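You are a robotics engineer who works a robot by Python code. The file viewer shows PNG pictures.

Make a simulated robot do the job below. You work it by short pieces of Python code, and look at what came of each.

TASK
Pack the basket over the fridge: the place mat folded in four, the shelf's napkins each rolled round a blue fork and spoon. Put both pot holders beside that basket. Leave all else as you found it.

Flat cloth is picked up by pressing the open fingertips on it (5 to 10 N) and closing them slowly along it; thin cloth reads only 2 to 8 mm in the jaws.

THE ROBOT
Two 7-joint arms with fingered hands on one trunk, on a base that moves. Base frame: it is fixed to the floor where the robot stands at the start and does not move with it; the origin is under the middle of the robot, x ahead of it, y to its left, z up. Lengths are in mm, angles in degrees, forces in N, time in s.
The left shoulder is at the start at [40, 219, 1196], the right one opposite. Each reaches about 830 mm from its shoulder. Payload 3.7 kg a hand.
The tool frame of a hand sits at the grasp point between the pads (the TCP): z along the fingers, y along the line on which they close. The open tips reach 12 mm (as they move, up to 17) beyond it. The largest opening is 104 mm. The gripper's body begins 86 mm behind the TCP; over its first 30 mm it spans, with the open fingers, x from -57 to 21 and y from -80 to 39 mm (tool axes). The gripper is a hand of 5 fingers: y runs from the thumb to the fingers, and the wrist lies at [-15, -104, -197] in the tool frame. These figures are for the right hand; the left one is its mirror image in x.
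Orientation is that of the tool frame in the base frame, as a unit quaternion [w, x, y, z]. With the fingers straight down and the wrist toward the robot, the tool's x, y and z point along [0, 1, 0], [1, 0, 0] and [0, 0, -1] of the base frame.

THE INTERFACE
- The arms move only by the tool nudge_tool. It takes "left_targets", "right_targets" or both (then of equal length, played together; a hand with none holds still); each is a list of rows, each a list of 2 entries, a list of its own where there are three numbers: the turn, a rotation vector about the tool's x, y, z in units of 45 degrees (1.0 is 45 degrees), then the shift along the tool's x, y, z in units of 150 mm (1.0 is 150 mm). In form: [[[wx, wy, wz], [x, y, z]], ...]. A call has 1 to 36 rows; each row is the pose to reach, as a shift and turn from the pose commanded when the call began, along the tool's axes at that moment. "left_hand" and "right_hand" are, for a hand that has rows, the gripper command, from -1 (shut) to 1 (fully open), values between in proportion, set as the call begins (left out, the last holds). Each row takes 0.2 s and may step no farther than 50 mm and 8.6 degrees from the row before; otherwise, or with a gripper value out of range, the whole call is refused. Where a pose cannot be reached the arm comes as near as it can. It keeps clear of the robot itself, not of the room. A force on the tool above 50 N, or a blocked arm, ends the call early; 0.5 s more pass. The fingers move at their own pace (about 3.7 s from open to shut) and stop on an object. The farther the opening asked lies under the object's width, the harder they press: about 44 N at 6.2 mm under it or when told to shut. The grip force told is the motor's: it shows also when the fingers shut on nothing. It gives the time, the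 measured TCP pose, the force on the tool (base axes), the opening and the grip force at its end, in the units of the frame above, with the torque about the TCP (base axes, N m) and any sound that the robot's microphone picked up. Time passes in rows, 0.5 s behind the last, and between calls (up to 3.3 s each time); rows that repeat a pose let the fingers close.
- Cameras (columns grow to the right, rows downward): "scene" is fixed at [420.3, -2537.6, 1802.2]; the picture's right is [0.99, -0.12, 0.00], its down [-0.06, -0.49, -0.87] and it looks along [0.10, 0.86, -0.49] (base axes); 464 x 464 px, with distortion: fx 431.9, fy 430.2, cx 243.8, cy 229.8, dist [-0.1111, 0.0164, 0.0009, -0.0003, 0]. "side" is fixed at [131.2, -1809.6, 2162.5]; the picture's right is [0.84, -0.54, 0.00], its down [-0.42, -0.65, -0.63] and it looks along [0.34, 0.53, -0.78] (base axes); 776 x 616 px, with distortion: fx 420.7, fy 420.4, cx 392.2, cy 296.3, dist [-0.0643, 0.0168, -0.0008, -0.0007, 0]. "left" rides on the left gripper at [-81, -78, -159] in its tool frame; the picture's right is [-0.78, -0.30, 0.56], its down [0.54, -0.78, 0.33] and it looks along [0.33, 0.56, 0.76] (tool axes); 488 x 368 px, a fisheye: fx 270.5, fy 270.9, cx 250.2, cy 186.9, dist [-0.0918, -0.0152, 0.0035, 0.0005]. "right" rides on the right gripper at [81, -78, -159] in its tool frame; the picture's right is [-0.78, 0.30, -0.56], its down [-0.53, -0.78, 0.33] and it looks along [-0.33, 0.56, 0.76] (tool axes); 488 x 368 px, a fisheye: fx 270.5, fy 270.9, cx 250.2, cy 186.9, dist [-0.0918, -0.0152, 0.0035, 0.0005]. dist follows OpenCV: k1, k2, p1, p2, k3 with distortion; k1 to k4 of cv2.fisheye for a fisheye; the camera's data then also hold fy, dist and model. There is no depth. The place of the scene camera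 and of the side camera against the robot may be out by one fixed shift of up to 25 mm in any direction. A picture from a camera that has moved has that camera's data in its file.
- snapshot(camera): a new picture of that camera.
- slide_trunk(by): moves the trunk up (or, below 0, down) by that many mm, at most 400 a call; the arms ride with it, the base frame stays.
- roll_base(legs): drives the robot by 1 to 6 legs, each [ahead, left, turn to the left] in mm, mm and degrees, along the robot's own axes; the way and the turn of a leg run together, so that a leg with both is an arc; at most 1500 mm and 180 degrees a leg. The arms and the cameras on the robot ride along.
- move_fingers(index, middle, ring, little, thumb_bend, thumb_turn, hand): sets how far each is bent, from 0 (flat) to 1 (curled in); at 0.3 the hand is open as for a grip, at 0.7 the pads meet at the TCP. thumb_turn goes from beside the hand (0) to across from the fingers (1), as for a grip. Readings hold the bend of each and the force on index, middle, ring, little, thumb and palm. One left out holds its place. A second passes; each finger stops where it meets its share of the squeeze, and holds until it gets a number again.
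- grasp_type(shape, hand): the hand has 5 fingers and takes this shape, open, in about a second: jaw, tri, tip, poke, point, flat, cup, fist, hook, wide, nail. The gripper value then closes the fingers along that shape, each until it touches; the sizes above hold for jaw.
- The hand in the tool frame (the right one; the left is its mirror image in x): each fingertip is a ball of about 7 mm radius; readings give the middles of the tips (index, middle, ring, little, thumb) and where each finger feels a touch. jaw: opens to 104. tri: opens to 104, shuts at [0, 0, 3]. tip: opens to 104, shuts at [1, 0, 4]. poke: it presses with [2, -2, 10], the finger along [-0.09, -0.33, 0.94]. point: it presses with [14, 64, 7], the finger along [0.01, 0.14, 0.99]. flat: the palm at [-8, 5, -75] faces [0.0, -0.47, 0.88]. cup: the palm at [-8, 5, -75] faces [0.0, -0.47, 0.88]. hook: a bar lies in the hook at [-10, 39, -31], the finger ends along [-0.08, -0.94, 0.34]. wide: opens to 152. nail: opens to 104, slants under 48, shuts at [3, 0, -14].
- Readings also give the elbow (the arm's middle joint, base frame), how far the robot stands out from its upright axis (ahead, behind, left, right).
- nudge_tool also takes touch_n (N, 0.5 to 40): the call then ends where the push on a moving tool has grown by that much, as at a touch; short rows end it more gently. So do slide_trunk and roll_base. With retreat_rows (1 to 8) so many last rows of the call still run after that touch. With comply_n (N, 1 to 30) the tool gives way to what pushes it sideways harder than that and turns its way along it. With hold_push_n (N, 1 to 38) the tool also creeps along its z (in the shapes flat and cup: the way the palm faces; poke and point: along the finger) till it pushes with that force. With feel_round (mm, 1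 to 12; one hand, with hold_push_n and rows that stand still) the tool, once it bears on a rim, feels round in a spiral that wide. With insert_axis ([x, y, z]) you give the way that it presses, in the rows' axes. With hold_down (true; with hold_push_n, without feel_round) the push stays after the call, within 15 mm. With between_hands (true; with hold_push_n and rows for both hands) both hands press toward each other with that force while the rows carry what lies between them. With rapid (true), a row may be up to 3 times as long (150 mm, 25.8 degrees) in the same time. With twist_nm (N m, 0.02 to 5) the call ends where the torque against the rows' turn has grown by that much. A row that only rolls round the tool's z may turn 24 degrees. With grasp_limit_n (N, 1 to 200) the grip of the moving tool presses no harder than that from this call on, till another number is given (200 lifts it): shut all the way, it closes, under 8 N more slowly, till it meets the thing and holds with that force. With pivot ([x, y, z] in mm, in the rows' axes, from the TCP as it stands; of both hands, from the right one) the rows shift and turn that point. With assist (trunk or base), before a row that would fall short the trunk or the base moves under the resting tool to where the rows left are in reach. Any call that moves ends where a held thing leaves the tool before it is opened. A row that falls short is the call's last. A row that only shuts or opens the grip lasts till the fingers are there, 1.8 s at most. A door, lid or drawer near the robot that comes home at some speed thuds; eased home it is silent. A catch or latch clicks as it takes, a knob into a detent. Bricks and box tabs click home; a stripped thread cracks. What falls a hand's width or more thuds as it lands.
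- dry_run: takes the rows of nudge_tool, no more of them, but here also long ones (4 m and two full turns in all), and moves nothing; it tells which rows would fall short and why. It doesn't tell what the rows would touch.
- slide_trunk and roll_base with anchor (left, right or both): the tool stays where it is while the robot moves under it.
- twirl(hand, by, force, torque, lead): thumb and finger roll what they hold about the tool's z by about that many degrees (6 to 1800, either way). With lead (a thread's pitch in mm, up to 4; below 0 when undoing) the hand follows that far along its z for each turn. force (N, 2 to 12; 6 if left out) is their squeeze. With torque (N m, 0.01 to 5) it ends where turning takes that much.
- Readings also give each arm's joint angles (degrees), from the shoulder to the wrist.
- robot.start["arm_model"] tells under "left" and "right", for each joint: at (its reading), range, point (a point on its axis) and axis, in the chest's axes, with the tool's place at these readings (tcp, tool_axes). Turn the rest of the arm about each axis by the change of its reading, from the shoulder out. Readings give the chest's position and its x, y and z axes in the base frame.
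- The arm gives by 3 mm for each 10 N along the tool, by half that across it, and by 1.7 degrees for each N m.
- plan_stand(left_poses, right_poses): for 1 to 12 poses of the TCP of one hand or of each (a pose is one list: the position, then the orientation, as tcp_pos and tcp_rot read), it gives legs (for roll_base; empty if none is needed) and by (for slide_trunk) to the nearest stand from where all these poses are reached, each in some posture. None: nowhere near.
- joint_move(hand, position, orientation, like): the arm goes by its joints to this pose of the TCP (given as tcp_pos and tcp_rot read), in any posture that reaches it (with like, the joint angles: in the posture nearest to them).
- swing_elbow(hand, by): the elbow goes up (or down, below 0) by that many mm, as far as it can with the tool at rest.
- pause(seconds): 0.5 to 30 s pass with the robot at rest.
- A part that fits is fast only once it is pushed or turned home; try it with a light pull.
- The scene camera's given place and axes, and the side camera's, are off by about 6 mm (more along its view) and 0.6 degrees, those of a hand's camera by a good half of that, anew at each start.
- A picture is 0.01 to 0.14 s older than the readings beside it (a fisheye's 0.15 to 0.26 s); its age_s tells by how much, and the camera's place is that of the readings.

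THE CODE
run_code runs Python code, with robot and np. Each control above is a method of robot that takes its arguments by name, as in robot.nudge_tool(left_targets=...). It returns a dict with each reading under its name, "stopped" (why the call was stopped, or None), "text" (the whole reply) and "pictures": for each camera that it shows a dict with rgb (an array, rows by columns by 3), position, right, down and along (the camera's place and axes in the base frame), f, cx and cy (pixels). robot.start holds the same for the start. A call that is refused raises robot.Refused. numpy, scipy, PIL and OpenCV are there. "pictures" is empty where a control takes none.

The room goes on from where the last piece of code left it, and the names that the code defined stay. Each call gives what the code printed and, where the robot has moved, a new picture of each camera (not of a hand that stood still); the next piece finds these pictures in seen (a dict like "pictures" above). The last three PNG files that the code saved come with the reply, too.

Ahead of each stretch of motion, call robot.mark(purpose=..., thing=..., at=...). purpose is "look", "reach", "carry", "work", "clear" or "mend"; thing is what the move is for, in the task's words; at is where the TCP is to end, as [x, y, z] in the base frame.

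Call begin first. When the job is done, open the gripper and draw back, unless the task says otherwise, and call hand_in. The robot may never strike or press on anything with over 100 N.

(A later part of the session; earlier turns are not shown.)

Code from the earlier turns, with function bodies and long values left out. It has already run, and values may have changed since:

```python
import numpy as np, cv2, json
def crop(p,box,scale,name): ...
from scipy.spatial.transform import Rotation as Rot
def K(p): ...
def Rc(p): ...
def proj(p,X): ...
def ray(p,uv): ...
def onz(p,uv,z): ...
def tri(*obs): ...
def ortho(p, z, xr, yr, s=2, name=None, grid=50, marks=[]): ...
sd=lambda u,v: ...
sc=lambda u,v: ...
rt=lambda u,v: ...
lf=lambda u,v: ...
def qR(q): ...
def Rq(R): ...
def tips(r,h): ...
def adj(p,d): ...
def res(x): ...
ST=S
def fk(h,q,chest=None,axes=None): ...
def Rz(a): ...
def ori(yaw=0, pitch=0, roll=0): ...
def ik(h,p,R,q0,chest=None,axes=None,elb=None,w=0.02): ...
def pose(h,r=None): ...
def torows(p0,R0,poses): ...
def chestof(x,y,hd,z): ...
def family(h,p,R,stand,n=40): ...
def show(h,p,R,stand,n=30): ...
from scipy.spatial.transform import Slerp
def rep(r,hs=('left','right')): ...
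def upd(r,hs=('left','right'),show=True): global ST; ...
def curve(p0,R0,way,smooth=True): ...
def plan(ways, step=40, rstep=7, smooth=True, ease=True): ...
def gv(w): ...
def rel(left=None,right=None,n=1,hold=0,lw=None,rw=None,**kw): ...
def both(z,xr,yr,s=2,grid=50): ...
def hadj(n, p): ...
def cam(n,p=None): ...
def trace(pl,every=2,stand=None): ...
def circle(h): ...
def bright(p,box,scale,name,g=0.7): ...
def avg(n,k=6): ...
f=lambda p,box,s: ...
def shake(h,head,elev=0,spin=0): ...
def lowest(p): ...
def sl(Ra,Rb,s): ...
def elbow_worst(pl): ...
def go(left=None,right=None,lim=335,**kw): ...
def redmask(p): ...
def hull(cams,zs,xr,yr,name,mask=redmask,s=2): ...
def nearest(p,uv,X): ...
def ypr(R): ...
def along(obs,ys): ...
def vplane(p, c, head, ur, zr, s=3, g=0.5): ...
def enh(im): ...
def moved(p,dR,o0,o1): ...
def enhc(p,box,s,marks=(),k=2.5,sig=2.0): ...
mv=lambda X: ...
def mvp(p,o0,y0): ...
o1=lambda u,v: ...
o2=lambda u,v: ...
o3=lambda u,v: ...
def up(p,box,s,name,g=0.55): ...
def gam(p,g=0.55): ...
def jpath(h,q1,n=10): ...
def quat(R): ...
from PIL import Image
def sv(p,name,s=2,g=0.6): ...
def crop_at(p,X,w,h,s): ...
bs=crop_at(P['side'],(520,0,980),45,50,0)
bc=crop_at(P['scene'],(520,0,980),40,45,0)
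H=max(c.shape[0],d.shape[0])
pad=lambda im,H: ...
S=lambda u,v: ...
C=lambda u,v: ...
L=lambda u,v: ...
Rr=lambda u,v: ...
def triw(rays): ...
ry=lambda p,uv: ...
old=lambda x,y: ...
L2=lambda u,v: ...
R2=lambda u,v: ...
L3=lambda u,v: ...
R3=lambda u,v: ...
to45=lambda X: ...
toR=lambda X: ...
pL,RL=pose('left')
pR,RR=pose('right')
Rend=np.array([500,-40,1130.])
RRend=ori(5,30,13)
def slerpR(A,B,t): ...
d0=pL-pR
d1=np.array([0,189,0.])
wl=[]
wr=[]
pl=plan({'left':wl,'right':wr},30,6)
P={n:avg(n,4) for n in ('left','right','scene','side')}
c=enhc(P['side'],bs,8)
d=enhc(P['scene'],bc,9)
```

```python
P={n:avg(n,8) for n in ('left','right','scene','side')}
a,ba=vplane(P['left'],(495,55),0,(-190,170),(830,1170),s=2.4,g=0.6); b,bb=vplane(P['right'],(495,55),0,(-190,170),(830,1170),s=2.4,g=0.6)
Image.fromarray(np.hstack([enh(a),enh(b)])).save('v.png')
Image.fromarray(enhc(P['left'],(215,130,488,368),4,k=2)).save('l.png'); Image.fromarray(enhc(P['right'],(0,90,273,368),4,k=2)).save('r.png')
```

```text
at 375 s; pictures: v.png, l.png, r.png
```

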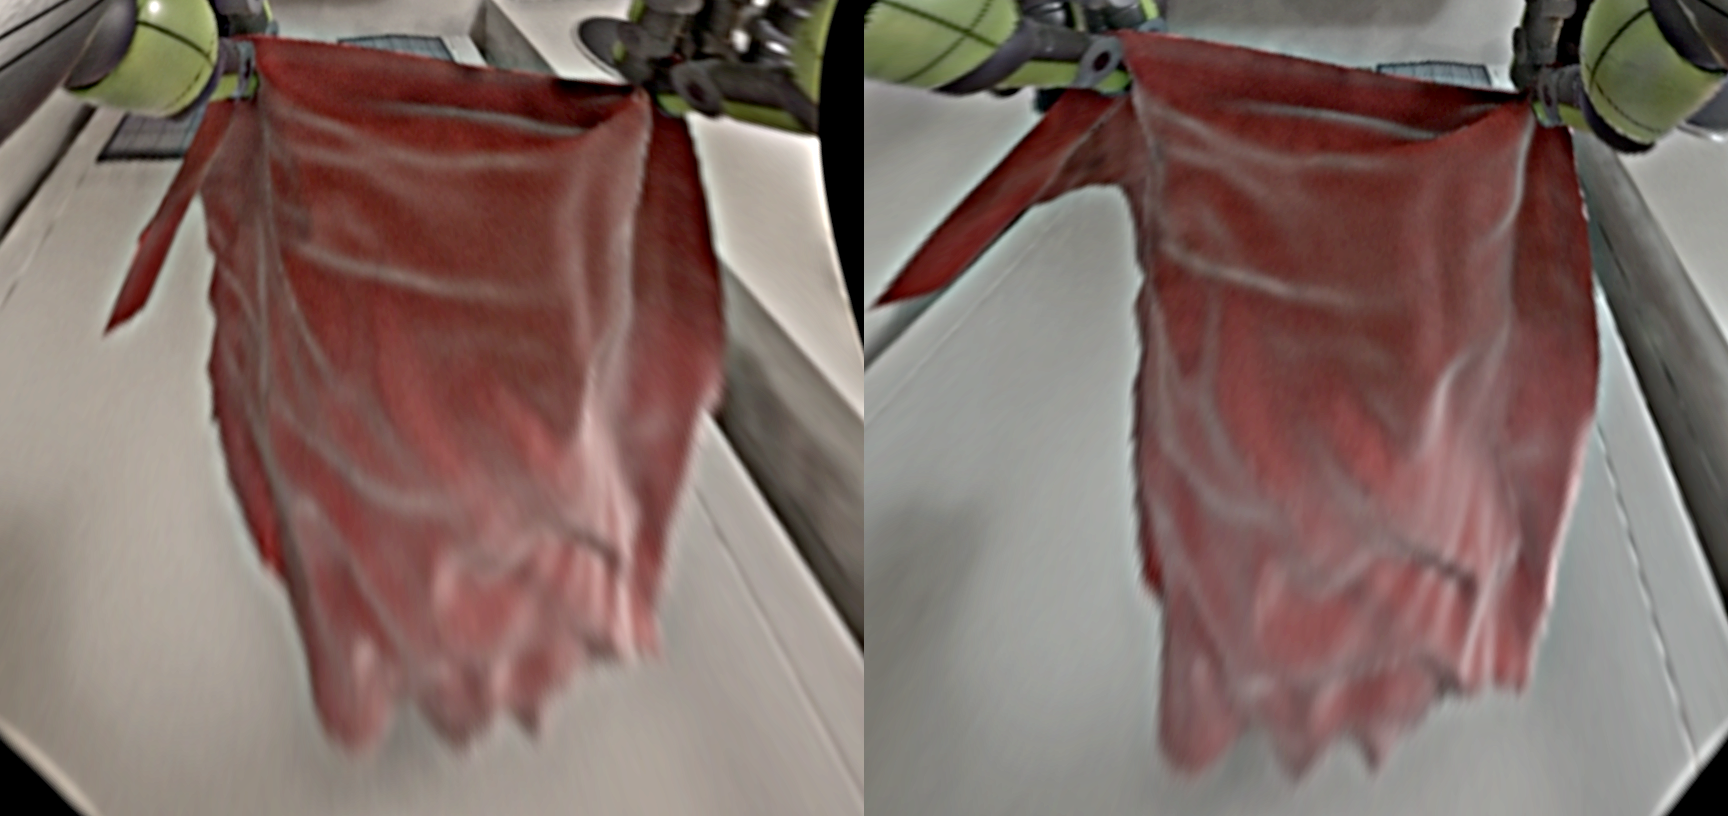

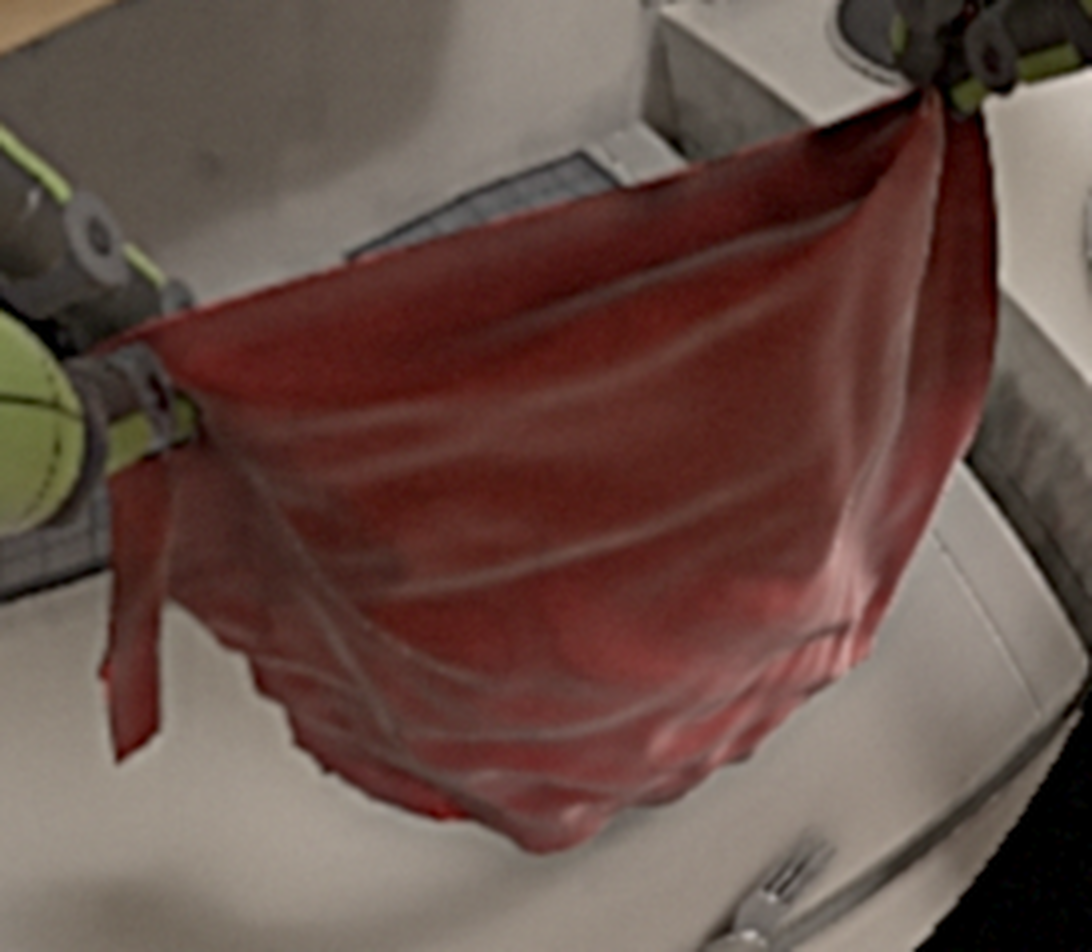

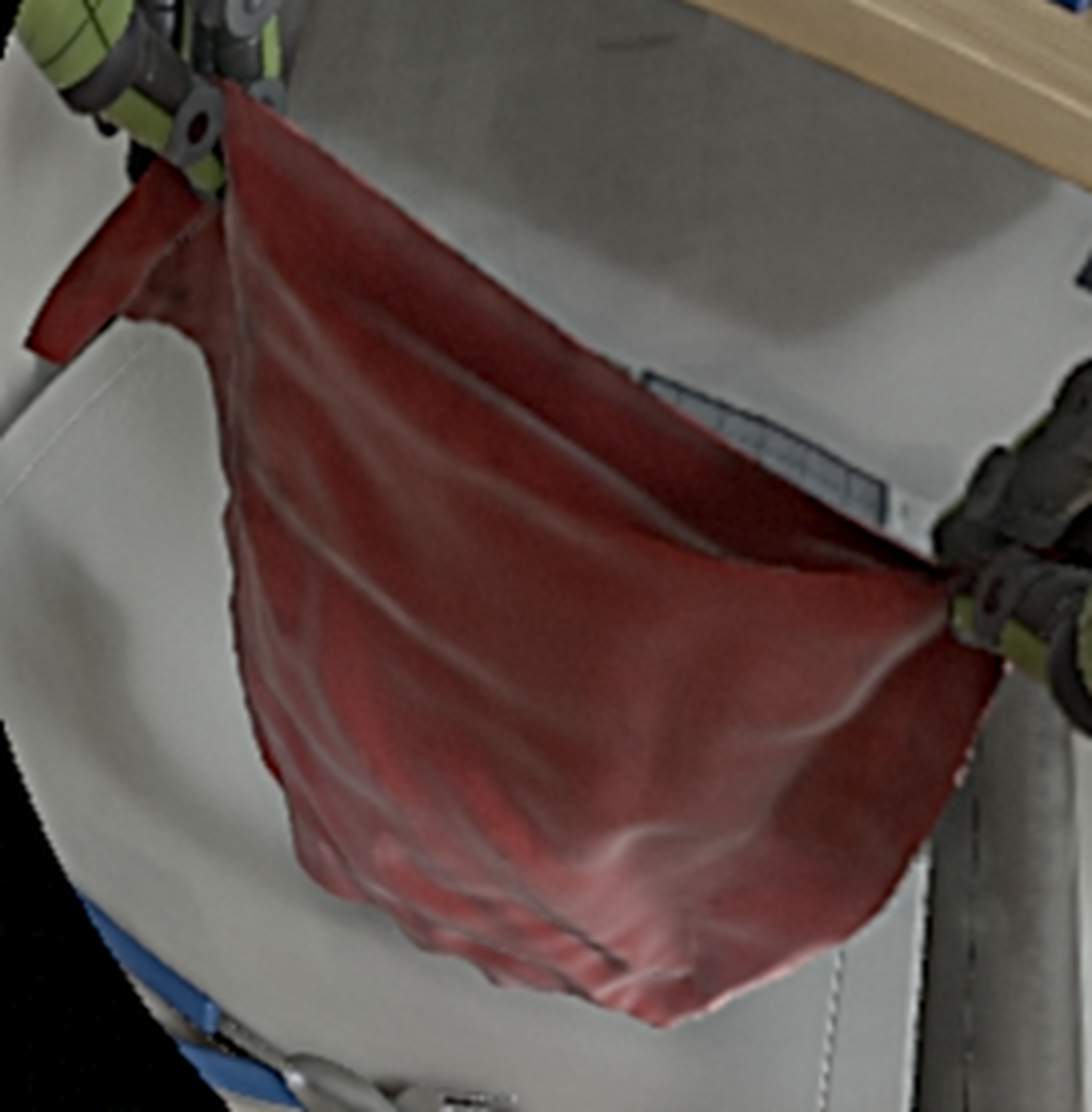

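```python
La=lambda u,v:ry(P['left'],(215+u/4-.5,130+v/4-.5)); Ra=lambda u,v:ry(P['right'],(u/4-.5,90+v/4-.5))
Sa=lambda u,v:ry(P['side'],(213+u/8-.5,119+v/8-.5)); Ca=lambda u,v:ry(P['scene'],(167+(u-724)/9-.5,96+v/9-.5))
print('strip tip',triw([La(118,762),Ra(27,343)]),triw([La(160,735),Ra(60,365)]))
print('strip root',triw([La(170,598),Ra(200,345)]))
print('left hem',triw([La(450,820),Ra(275,780)]))
print('low left',triw([La(545,852),Ra(335,892)]))
print('low 2',triw([La(668,803),Ra(440,950)]),triw([La(748,757),Ra(497,983)]))
print('low right',triw([La(866,658),Ra(668,1025)]))
print('right side',triw([La(975,440),Ra(860,925)]),triw([La(975,440),Ca(1128,462)]),triw([Ra(860,925),Ca(1128,462)]))
print('fixed tip',triw([Sa(440,553),Ca(1100,560)]),triw([Sa(405,572),Ca(1072,565)]))
```

```text
strip tip (array([ 450.6,  169.3, 1103.5]), [1.1, 1.1]) (array([ 459.6,  164.6, 1094.9]), [0.9, 0.9])
strip root (array([ 532.9,  176.4, 1050.7]), [2.7, 2.7])
left hem (array([511.9, 136.6, 890.1]), [2.3, 2.3])
low left (array([501. , 107.4, 843.1]), [2.2, 2.2])
low 2 (array([495.9,  56.5, 856.7]), [0.6, 0.6]) (array([481.7,  28.9, 896.3]), [2.6, 2.6])
low right (array([498.6, -31.9, 885.5]), [1.6, 1.6])
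right side (array([503.9, -64.1, 991.7]), [2.3, 2.3]) (array([530.2, -82. , 965.4]), [12.4, 12.4]) (array([534.4, -72.6, 963.4]), [8.6, 8.6])
fixed tip (array([525.5, -40.6, 890.9]), [3.8, 3.8]) (array([504.3, -37.8, 885.9]), [1.2, 1.2])
at 375 s; pictures: none, as the robot has not moved
```

```python
xz=[(482,1150,28),(448,1157,28),(441,1143,28),(470,1100,29),(530,1035,31),(610,955,33),(680,893,33),(712,874,32)]
wl=[(np.array([x,148.,z]),ori(-3,p_,-15)) for x,z,p_ in xz]; wr=[(np.array([x,-37.,z]),ori(5,p_+1,13)) for x,z,p_ in xz]
pl=go(left=wl,right=wr,step=25,dry=True); trace(pl,5); print(elbow_worst(pl))
```

```text
20 rows: every row is in reach
l [ 494.  148. 1141.] [ 20.  47.  13. 132.  50. -80.  33.] 0.0 E [ 154.  300. 1030.] W [ 312.  204. 1258.]
l [ 472.  148. 1098.] [  6.  40.  20. 137.  46. -76.  28.] 0.0 E [109. 275. 989.] W [ 287.  204. 1211.]
l [ 555.  148. 1009.] [  7.  31.   8. 118.  36. -56.  17.] 0.0 E [118. 232. 959.] W [ 365.  202. 1114.]
l [643. 148. 924.] [ 17.  26.  -2.  91.  36. -37.   6.] 0.0 E [165. 203. 956.] W [ 450.  201. 1025.]
l [712. 148. 874.] [ 30.  24. -11.  65.  47. -25.  -7.] 0.0 E [228. 189. 982.] W [521. 202. 978.]
r [ 493.  -38. 1140.] [  83.    4.  -78.  113.   18. -102.   95.] 0.0 E [ 379. -373. 1189.] W [ 309.  -96. 1254.]
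r [ 472.  -37. 1098.] [  79.    3.  -85.  116.   13. -104.  100.] 0.0 E [ 376. -371. 1168.] W [ 287.  -95. 1210.]
r [ 555.  -37. 1009.] [ 73.   6. -94.  99.   2. -84. 104.] 0.0 E [ 367. -386. 1131.] W [ 365.  -93. 1112.]
r [643. -37. 924.] [ 67.   1. -98.  72.  -6. -62. 110.] 0.0 E [ 356. -359. 1101.] W [ 450.  -92. 1023.]
r [712. -37. 874.] [ 64. -11. -98.  37.  -9. -40. 115.] 0.0 E [ 340. -294. 1090.] W [521. -93. 976.]
312.05870935562024
at 375 s; pictures: scene, side
```

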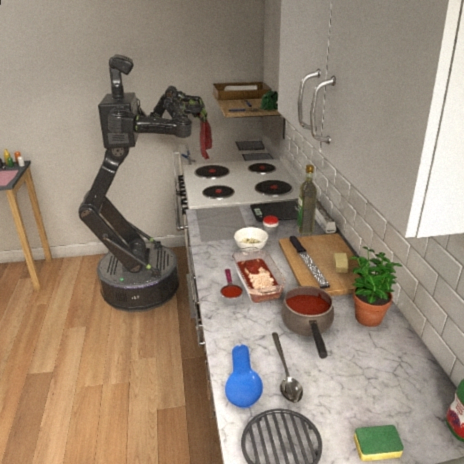

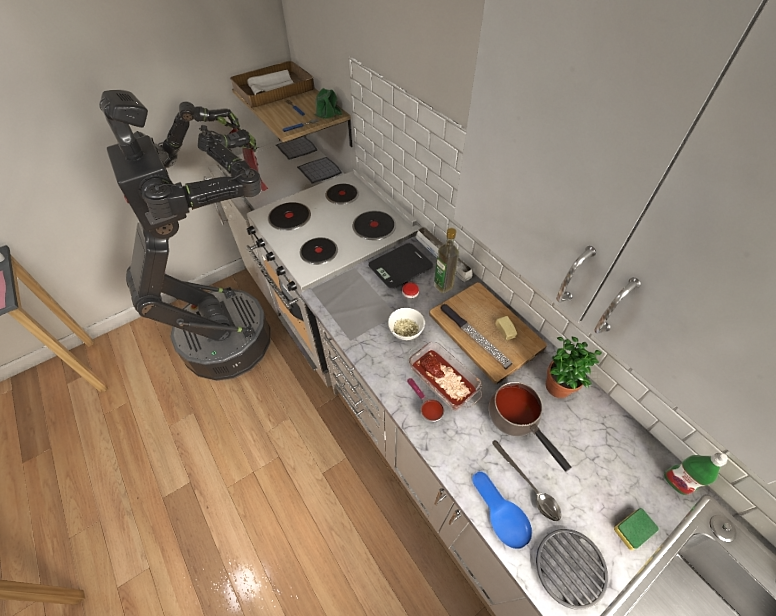

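```python
robot.mark(purpose='carry',thing='red napkin',at=[712,148,874])
go(left=wl,right=wr,step=22,hold=1)
P={n:avg(n,4) for n in ('left','right','scene','side')}
sv(P['left'],'l.png'); sv(P['right'],'r.png')
ortho(gam(P['side'],0.8),855,(330,800),(-170,300),2,'o.png')
```

```text
t 380.3 stopped: None
  left [712.8 148.4 873.7] ypr [  6.2  31.  -17.8] F [0.1, -3.6, -0.1] w 0.0 g 44.4 ff [0.1, 0.0, 0.1, 0.0, 0.0, 0.0] 
      q [ 30.  25. -12.  66.  47. -24.  -5.] elb [225.0, 193.0, 982.8]
  right [711.7 -36.3 873.9] ypr [-3.5 31.9 15.4] F [0.3, 3.6, 0.5] w 0.0 g 44.0 ff [0.1, 0.0, 0.0, 0.1, 0.0, 0.0] 
      q [ 63. -10. -94.  40. -11. -41. 112.] elb [339.2, -302.3, 1084.0]
  base [24.9, -158.1, 0.0] chest z 1224.2 ["left joints allow a turn about the tool's z of: [0.0, -130.0]", "right joints allow a turn about the tool's z of: [20.0, -70.0]", 'stops so far: 1']
at 381 s; pictures: scene, right, left, side, l.png, r.png, o.png
```

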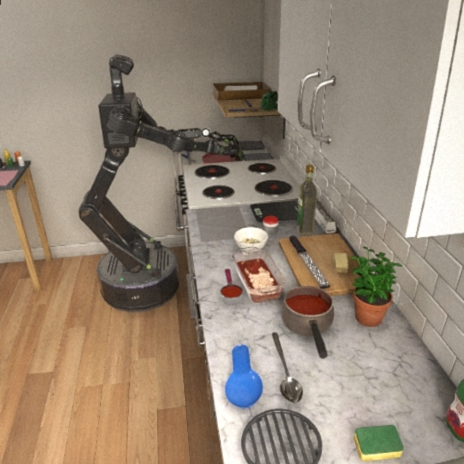

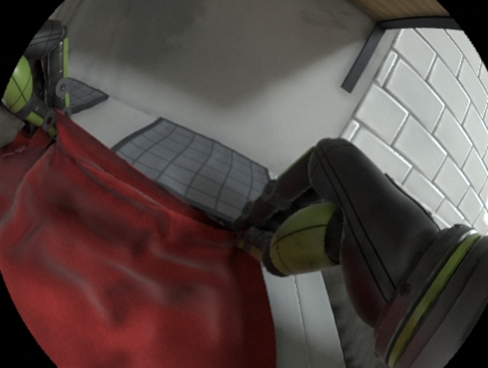

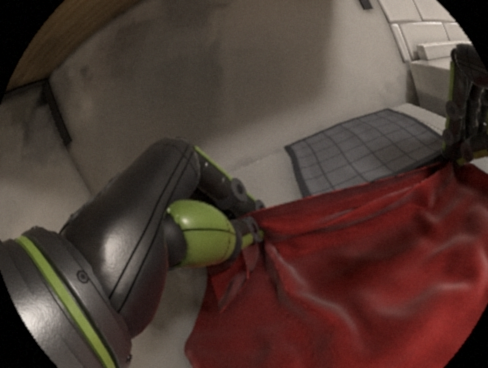

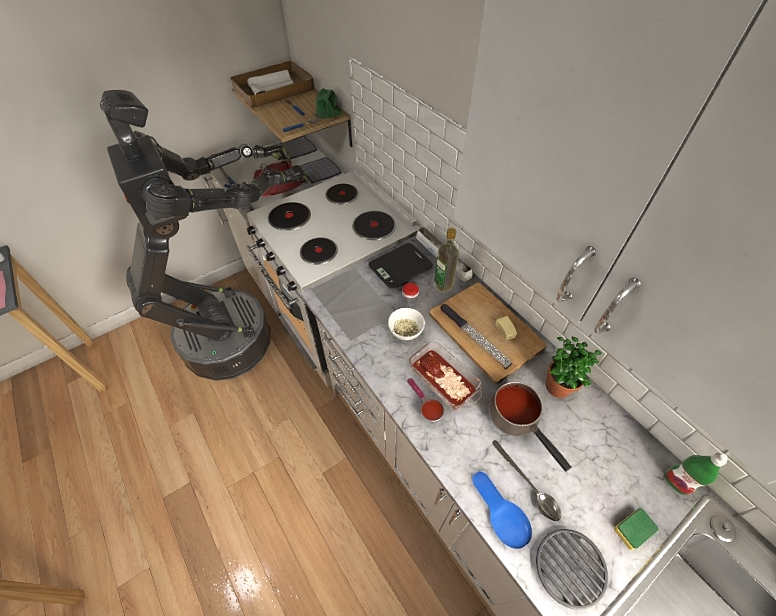

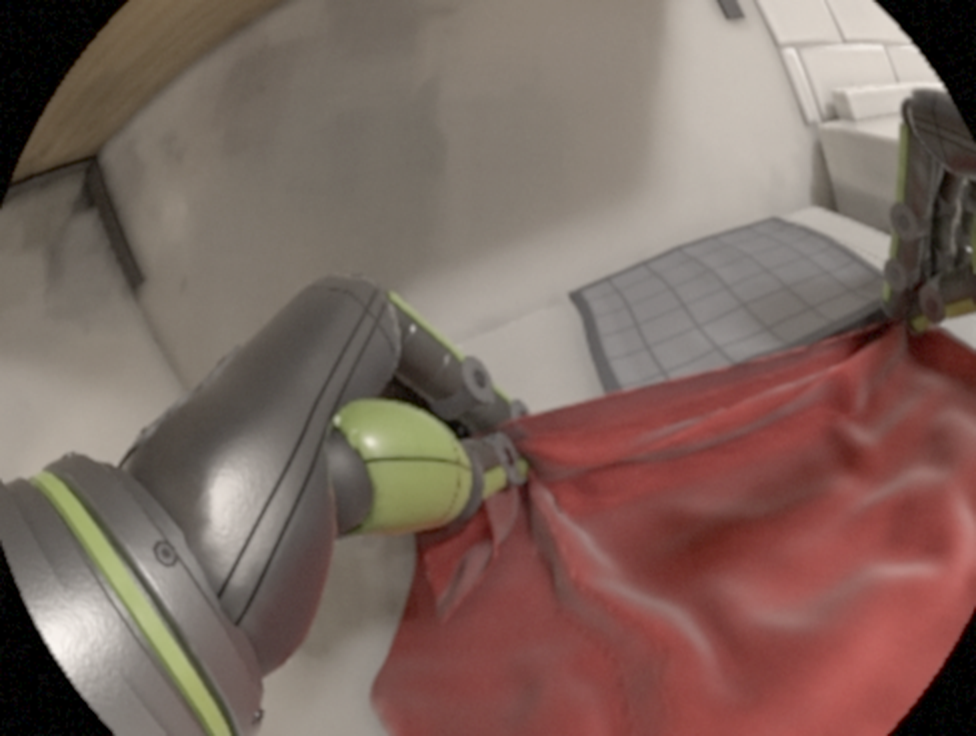

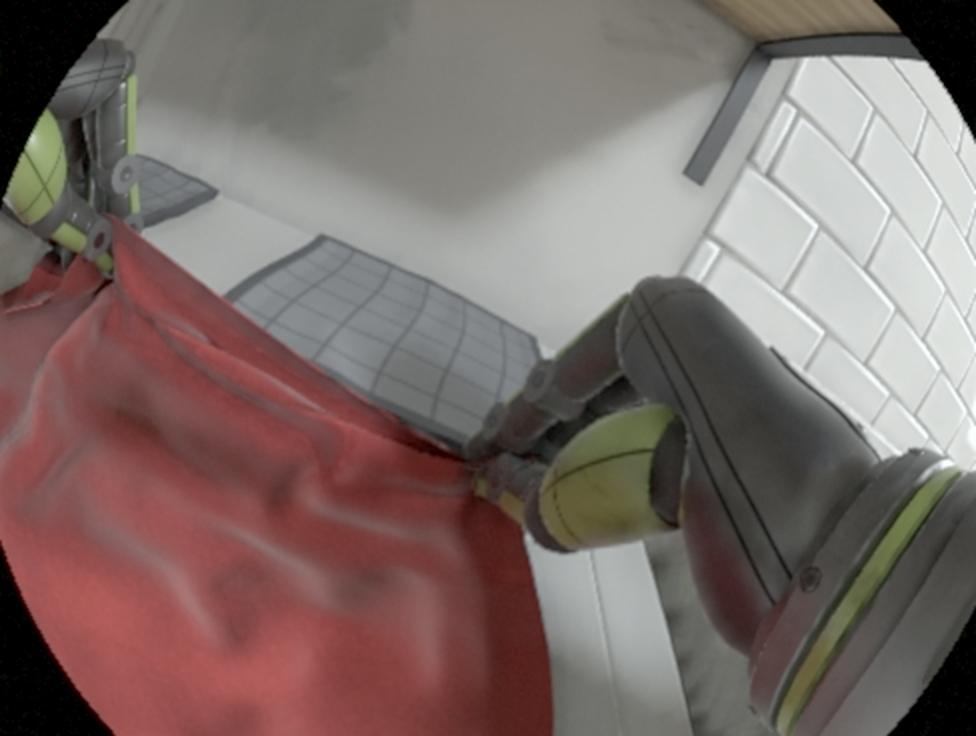

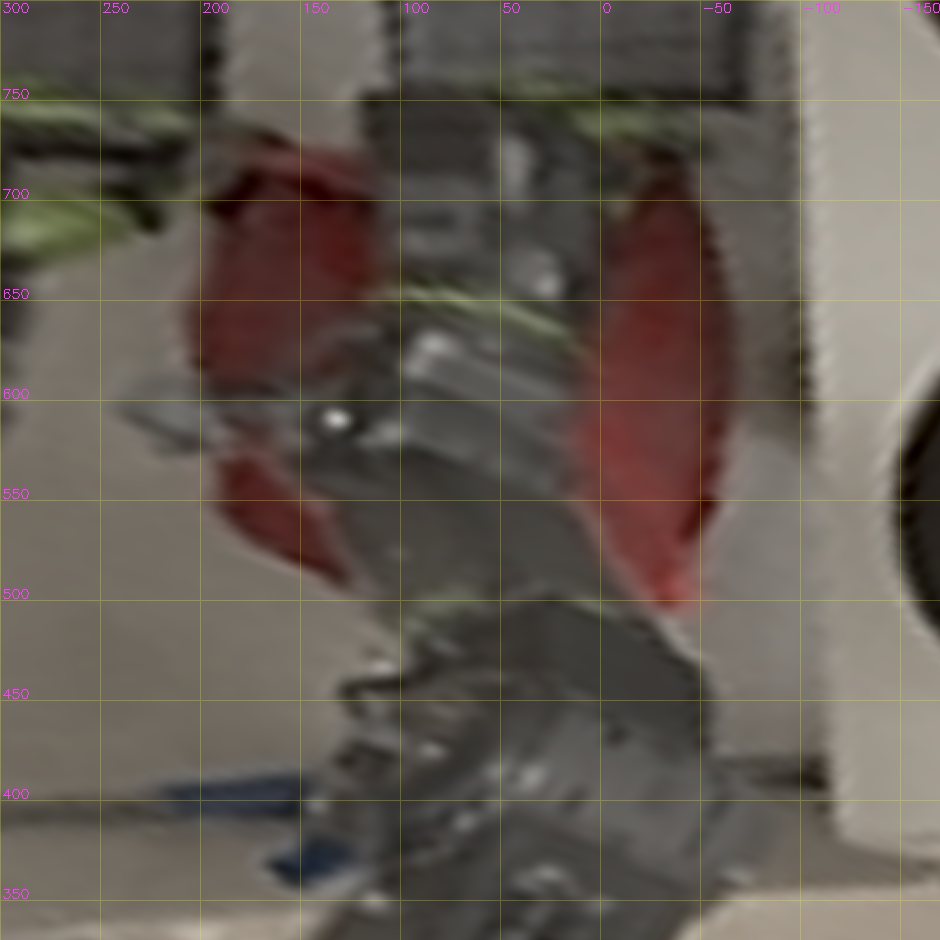

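```python
robot.mark(purpose='clear',thing='red napkin',at=[470,190,965])
rel(left=(0,0,0),right=(0,0,0),hold=3,lw=26,rw=26)
wl=[(np.array([706,150,900.]),ori(-3,30,-13)),(np.array([650,165,945.]),ori(-2,22,-8)),(np.array([480,200,975.]),ori(0,8,0))]
wr=[(np.array([706,-39,900.]),ori(5,31,12)),(np.array([650,-45,945.]),ori(6,23,8)),(np.array([480,-60,975.]),ori(10,8,0))]
go(left=wl,right=wr,lw=45,rw=40,hold=1)
P={n:avg(n,6) for n in ('left','right','scene','side')}
a=ortho(gam(P['left'],0.7),855,(330,780),(-130,280),2); b=ortho(gam(P['right'],0.7),855,(330,780),(-130,280),2)
Image.fromarray(np.hstack([enh(a),enh(b)])).save('o.png')
```

```text
t 383.5 stopped: None
  left [712.4 147.8 873.2] ypr [  6.3  31.1 -17.8] F [-0.2, 0.0, 0.3] w 17.4 g 1.0 ff [0.0, 0.0, 0.1, 0.1, 0.1, 0.0] 
      q [ 30.  25. -12.  66.  47. -24.  -5.] elb [224.9, 192.1, 982.9]
  right [712.6 -39.4 873.4] ypr [-3.5 32.  15.2] F [0.1, -0.2, -0.2] w 27.2 g 0.0 ff [0.1, 0.1, 0.0, 0.1, 0.1, 0.0] 
      q [ 63.  -9. -94.  40. -11. -41. 112.] elb [339.0, -303.0, 1083.9]
  base [24.9, -158.1, 0.0] chest z 1224.2 ["left joints allow a turn about the tool's z of: [0.0, -130.0]", "right joints allow a turn about the tool's z of: [20.0, -70.0]", 'stops so far: 1']
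t 386.3 stopped: None
  left [479.9 199.6 976.8] ypr [-0.1  7.5 -0.1] F [-0.2, -0.7, 0.3] w 44.7 g 0.1 ff [0.0, 0.0, 0.1, 0.0, 0.1, 0.0] 
      q [  7.  46.   7. 123.  40. -81.  19.] elb [109.1, 295.1, 1011.1]
  right [480.  -60.6 975.1] ypr [10.2  8.1  0. ] F [0.2, -0.4, 0.0] w 39.8 g 0.0 ff [0.1, 0.0, 0.1, 0.0, 0.0, 0.0] 
      q [ 76.   7. -89. 105.  31. -90.  87.] elb [371.0, -393.0, 1149.1]
  base [24.9, -158.1, 0.0] chest z 1224.3 ["left joints allow a turn about the tool's z of: [210.0, -50.0]", "right joints allow a turn about the tool's z of: [110.0, -190.0]", 'stops so far: 1']
at 386 s; pictures: scene, right, left, side, o.png
```

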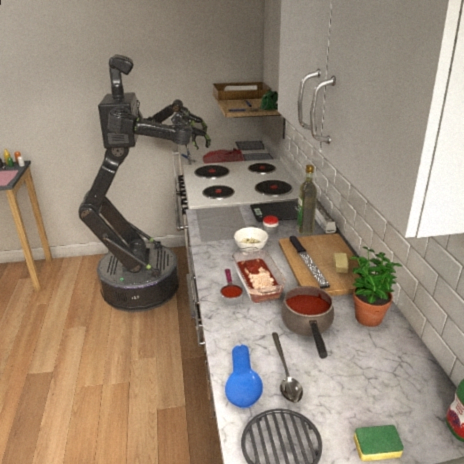

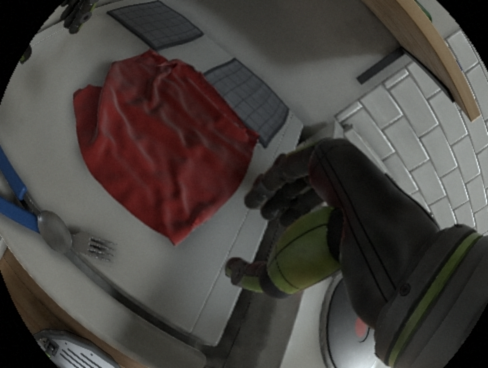

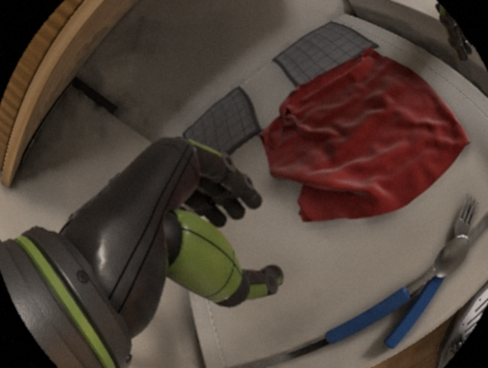

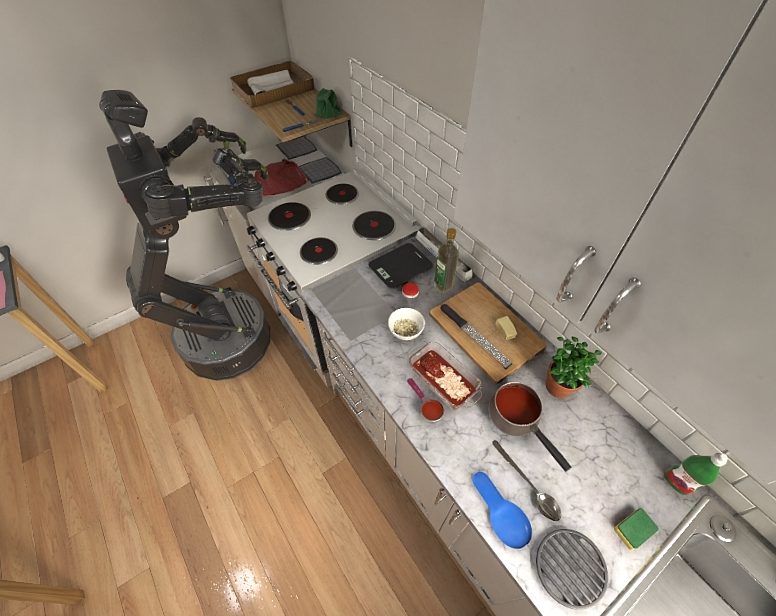

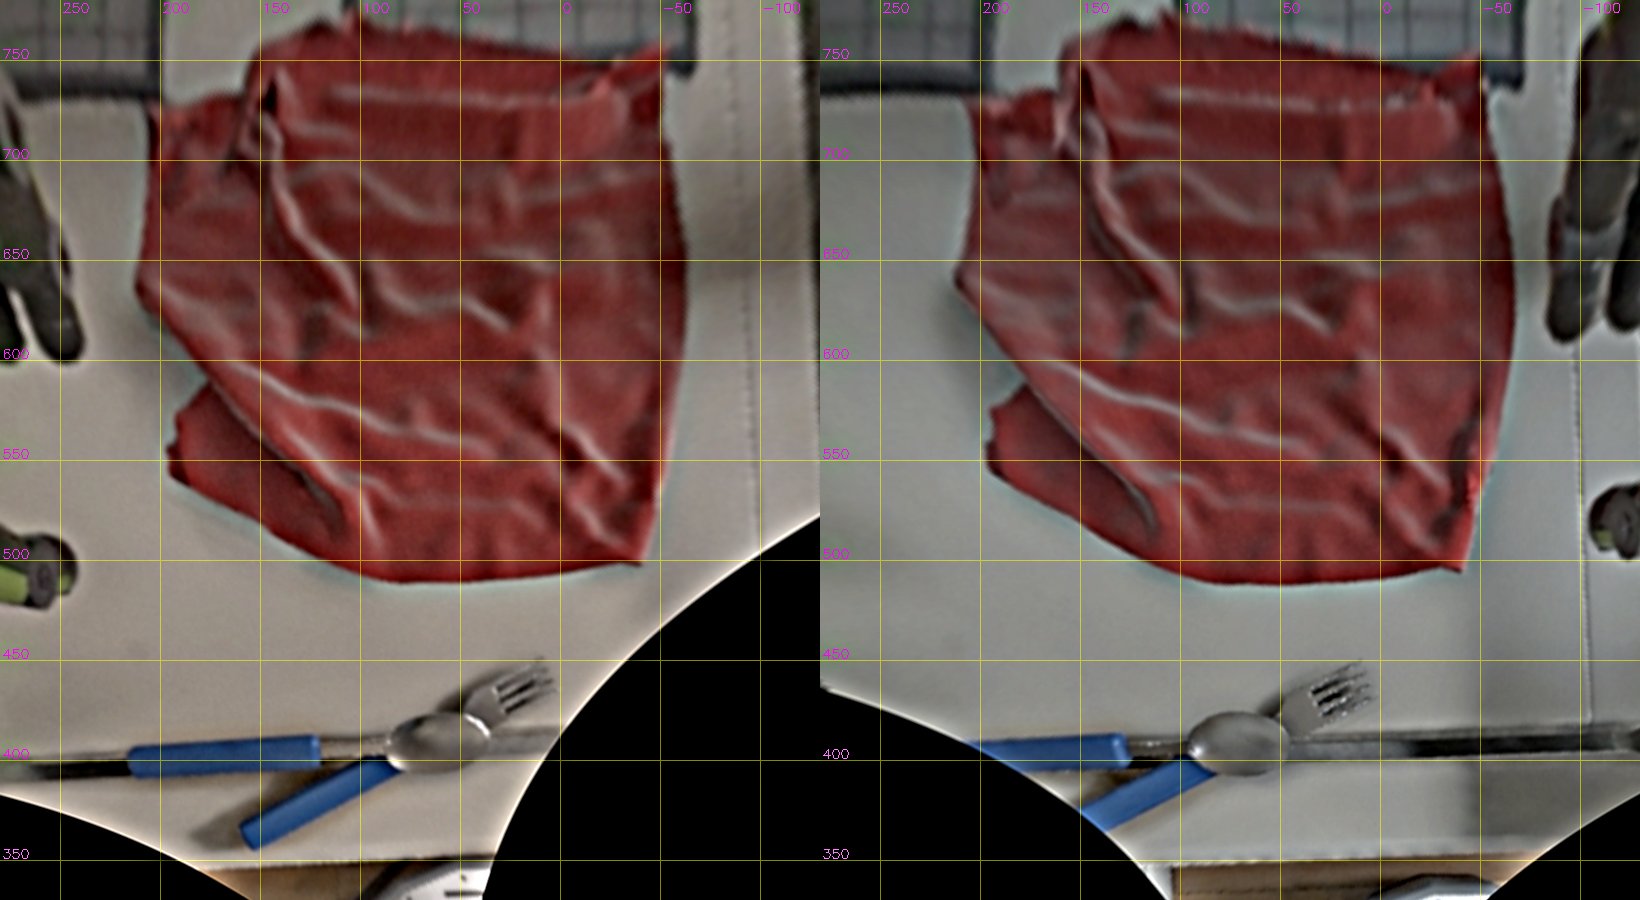

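```python
a=ortho(gam(P['left'],0.7),858,(330,470),(-20,240),4,grid=20); b=ortho(gam(P['right'],0.7),858,(330,470),(-20,240),4,grid=20)
Image.fromarray(np.vstack([enh(a),enh(b)])).save('o.png')
Image.fromarray(enhc(P['left'],(290,170,488,368),5,k=2)).save('l.png')
Image.fromarray(enhc(P['right'],(0,130,160,300),6,k=2)).save('r.png')
print(P['left']['position'],P['right']['position'])
```

```text
[ 381.1  118.9 1123.7] [ 367.3    1.9 1120.8]
at 386 s; pictures: o.png, l.png, r.png
```

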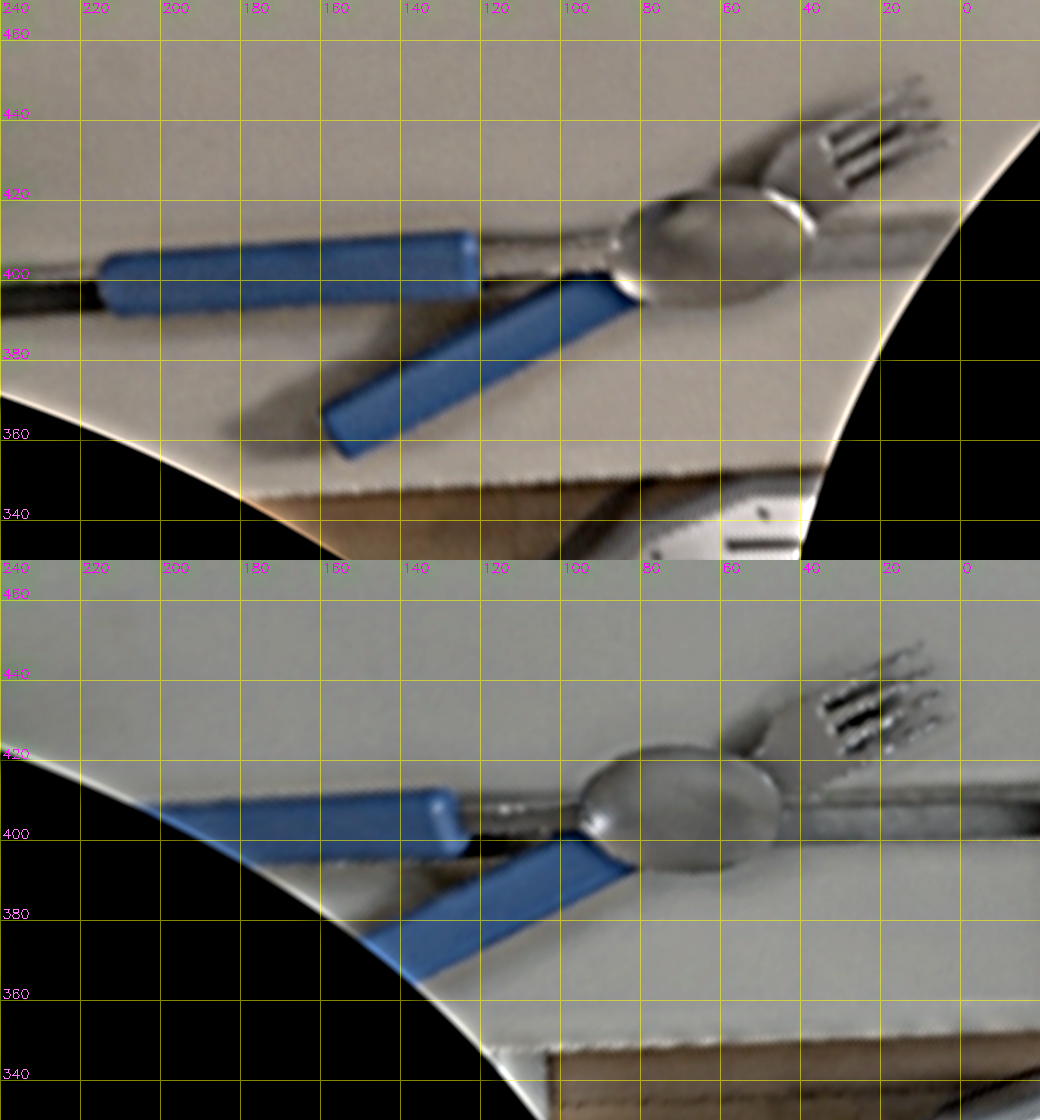

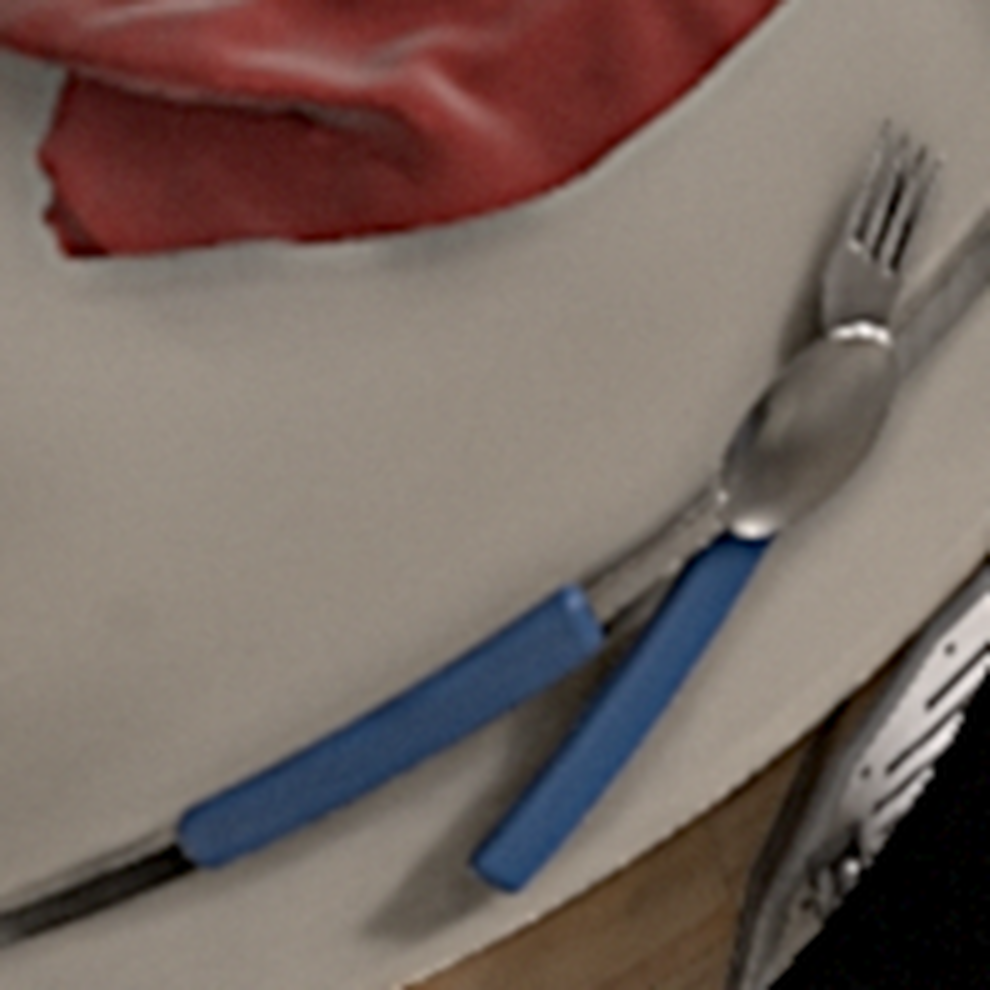

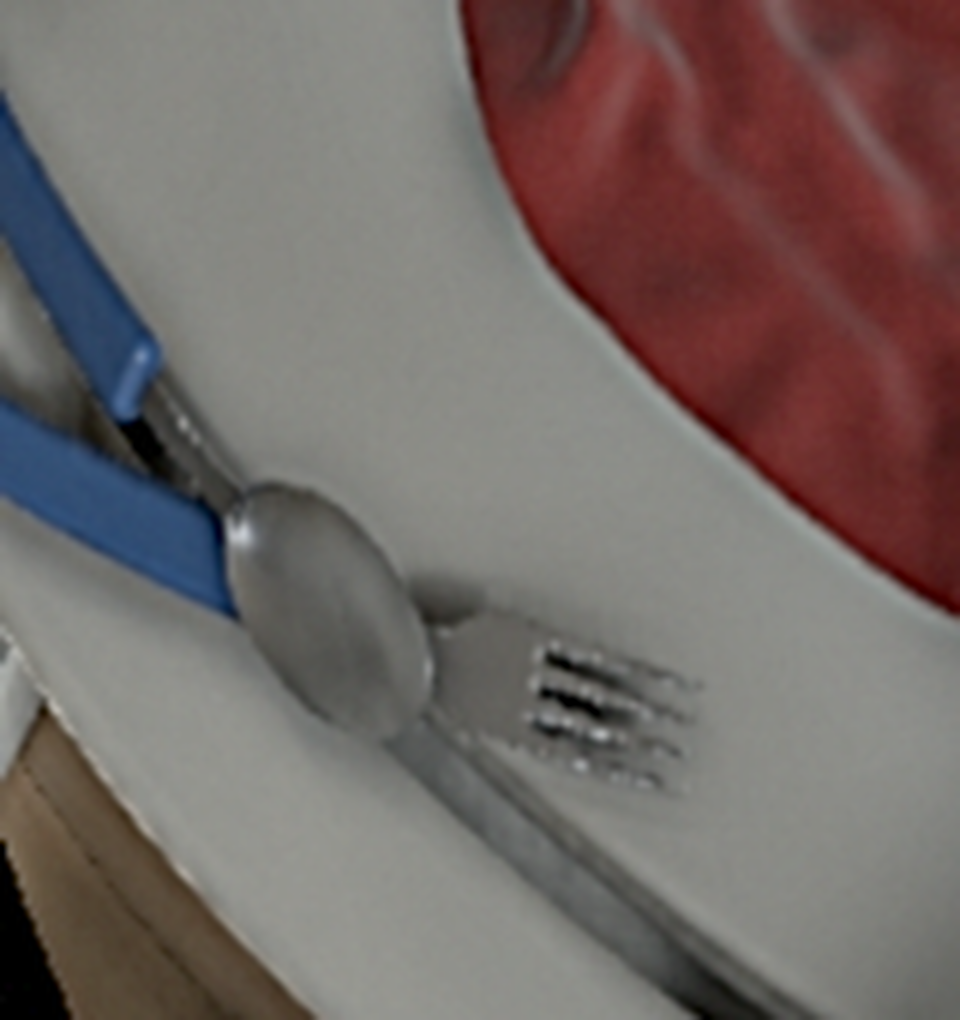

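```python
for tgt,yp in [((403,163,863),(3,5,0)),((403,163,863),(3,12,0)),((386,107,863),(27,5,0)),((386,107,863),(27,12,0))]:
    R=ori(*yp); t=np.array(tgt,float)
    pl=plan({'left':[(t+[10,5,45],R),(t,R)]}); trace(pl,3); print(elbow_worst(pl))
```

```text
l [465. 193. 968.] [  4.  45.   7. 126.  39. -81.  21.] 0.0 E [  97.  294. 1005.] W [ 337.  207. 1151.]
l [406. 164. 882.] [-15.  37.   6. 131.  24. -73.  23.] 0.0 E [ 19. 261. 977.] W [ 284.  173. 1069.]
l [403. 163. 863.] [-17.  36.   5. 129.  22. -69.  23.] 0.0 E [ 10. 254. 974.] W [ 281.  172. 1050.]
301.33194239111305
l [465. 193. 968.] [  2.  45.   8. 126.  38. -80.  20.] 0.0 E [  93.  292. 1003.] W [ 333.  207. 1148.]
l [406. 164. 882.] [-21.  33.   9. 133.  20. -63.  21.] 0.0 E [-11. 241. 970.] W [ 262.  172. 1053.]
l [403. 163. 863.] [-22.  31.   8. 131.  18. -60.  20.] 0.0 E [-19. 234. 967.] W [ 259.  171. 1034.]
300.09220971644226
l [469. 187. 975.] [  6.  45.   5. 126.  36. -84.  24.] 0.0 E [ 108.  291. 1004.] W [ 339.  196. 1158.]
l [410. 123. 933.] [  1.  33.  -9. 139.   7. -99.  44.] 0.0 E [ 89. 238. 958.] W [ 289.   95. 1119.]
l [386. 107. 863.] [ -8.  29. -17. 135.  -9. -92.  54.] 0.0 E [ 43. 217. 945.] W [ 271.   65. 1050.]
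297.84915283920446
l [469. 187. 976.] [  6.  45.   6. 127.  36. -83.  24.] 0.0 E [ 106.  290. 1003.] W [ 337.  196. 1156.]
l [410. 123. 933.] [ -3.  32. -10. 141.  -1. -94.  43.] 0.0 E [ 69. 229. 952.] W [ 274.   89. 1108.]
l [386. 107. 863.] [-13.  27. -18. 136. -20. -85.  55.] 0.0 E [ 16. 205. 942.] W [ 252.   55. 1034.]
297.30517608137455
at 386 s; pictures: none, as the robot has not moved
```

```python
R=ori(3,6,0)
robot.mark(purpose='reach',thing='blue spoon',at=[403,165,864])
go(left=[(np.array([425,175,935.]),R),(np.array([404,165,890.]),R)],right=[(np.array([485,-110,980.]),ori(10,8,0)),(np.array([490,-150,985.]),ori(10,8,0))],lw=30,hold=1)
P={n:avg(n,6) for n in ('left',)}
T=tips(ST,'left'); print(T)
a=ortho(gam(P['left'],0.7),860,(330,470),(-20,240),4,grid=20,marks=list(T))
Image.fromarray(enh(a)).save('o.png')
Image.fromarray(enhc(P['left'],(170,150,420,368),4,k=2,marks=[t-[0,0,27] for t in T[[0,1,4]]])).save('l.png')
```

```text
t 387.9 stopped: None
  left [404.4 165.3 888.9] ypr [3.2 6.2 0.1] F [0.0, -0.2, 0.2] w 29.3 g 0.1 ff [0.0, 0.0, 0.0, 0.1, 0.0, 0.0] 
      q [-16.  38.   8. 133.  24. -72.  24.] elb [13.8, 260.0, 979.1]
  right [ 489.5 -149.2  984.4] ypr [10.2  8.2 -0.2] F [0.2, -0.5, -0.4] w 39.8 g 0.0 ff [0.1, 0.1, 0.1, 0.0, 0.1, 0.0] 
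      q [ 78.  23. -89. 116.  33. -86.  83.] elb [354.9, -481.9, 1161.3]
  base [24.9, -158.0, 0.0] chest z 1224.3 ["left joints allow a turn about the tool's z of: [230.0, -90.0]", "right joints allow a turn about the tool's z of: [100.0, -230.0]", 'stops so far: 1']
[[425.7 161.1 887.7]
 [426.2 177.  887.2]
 [426.  193.1 891.2]
 [425.8 209.6 903.5]
 [381.7 164.3 883.1]]
at 388 s; pictures: scene, right, left, side, o.png, l.png
```

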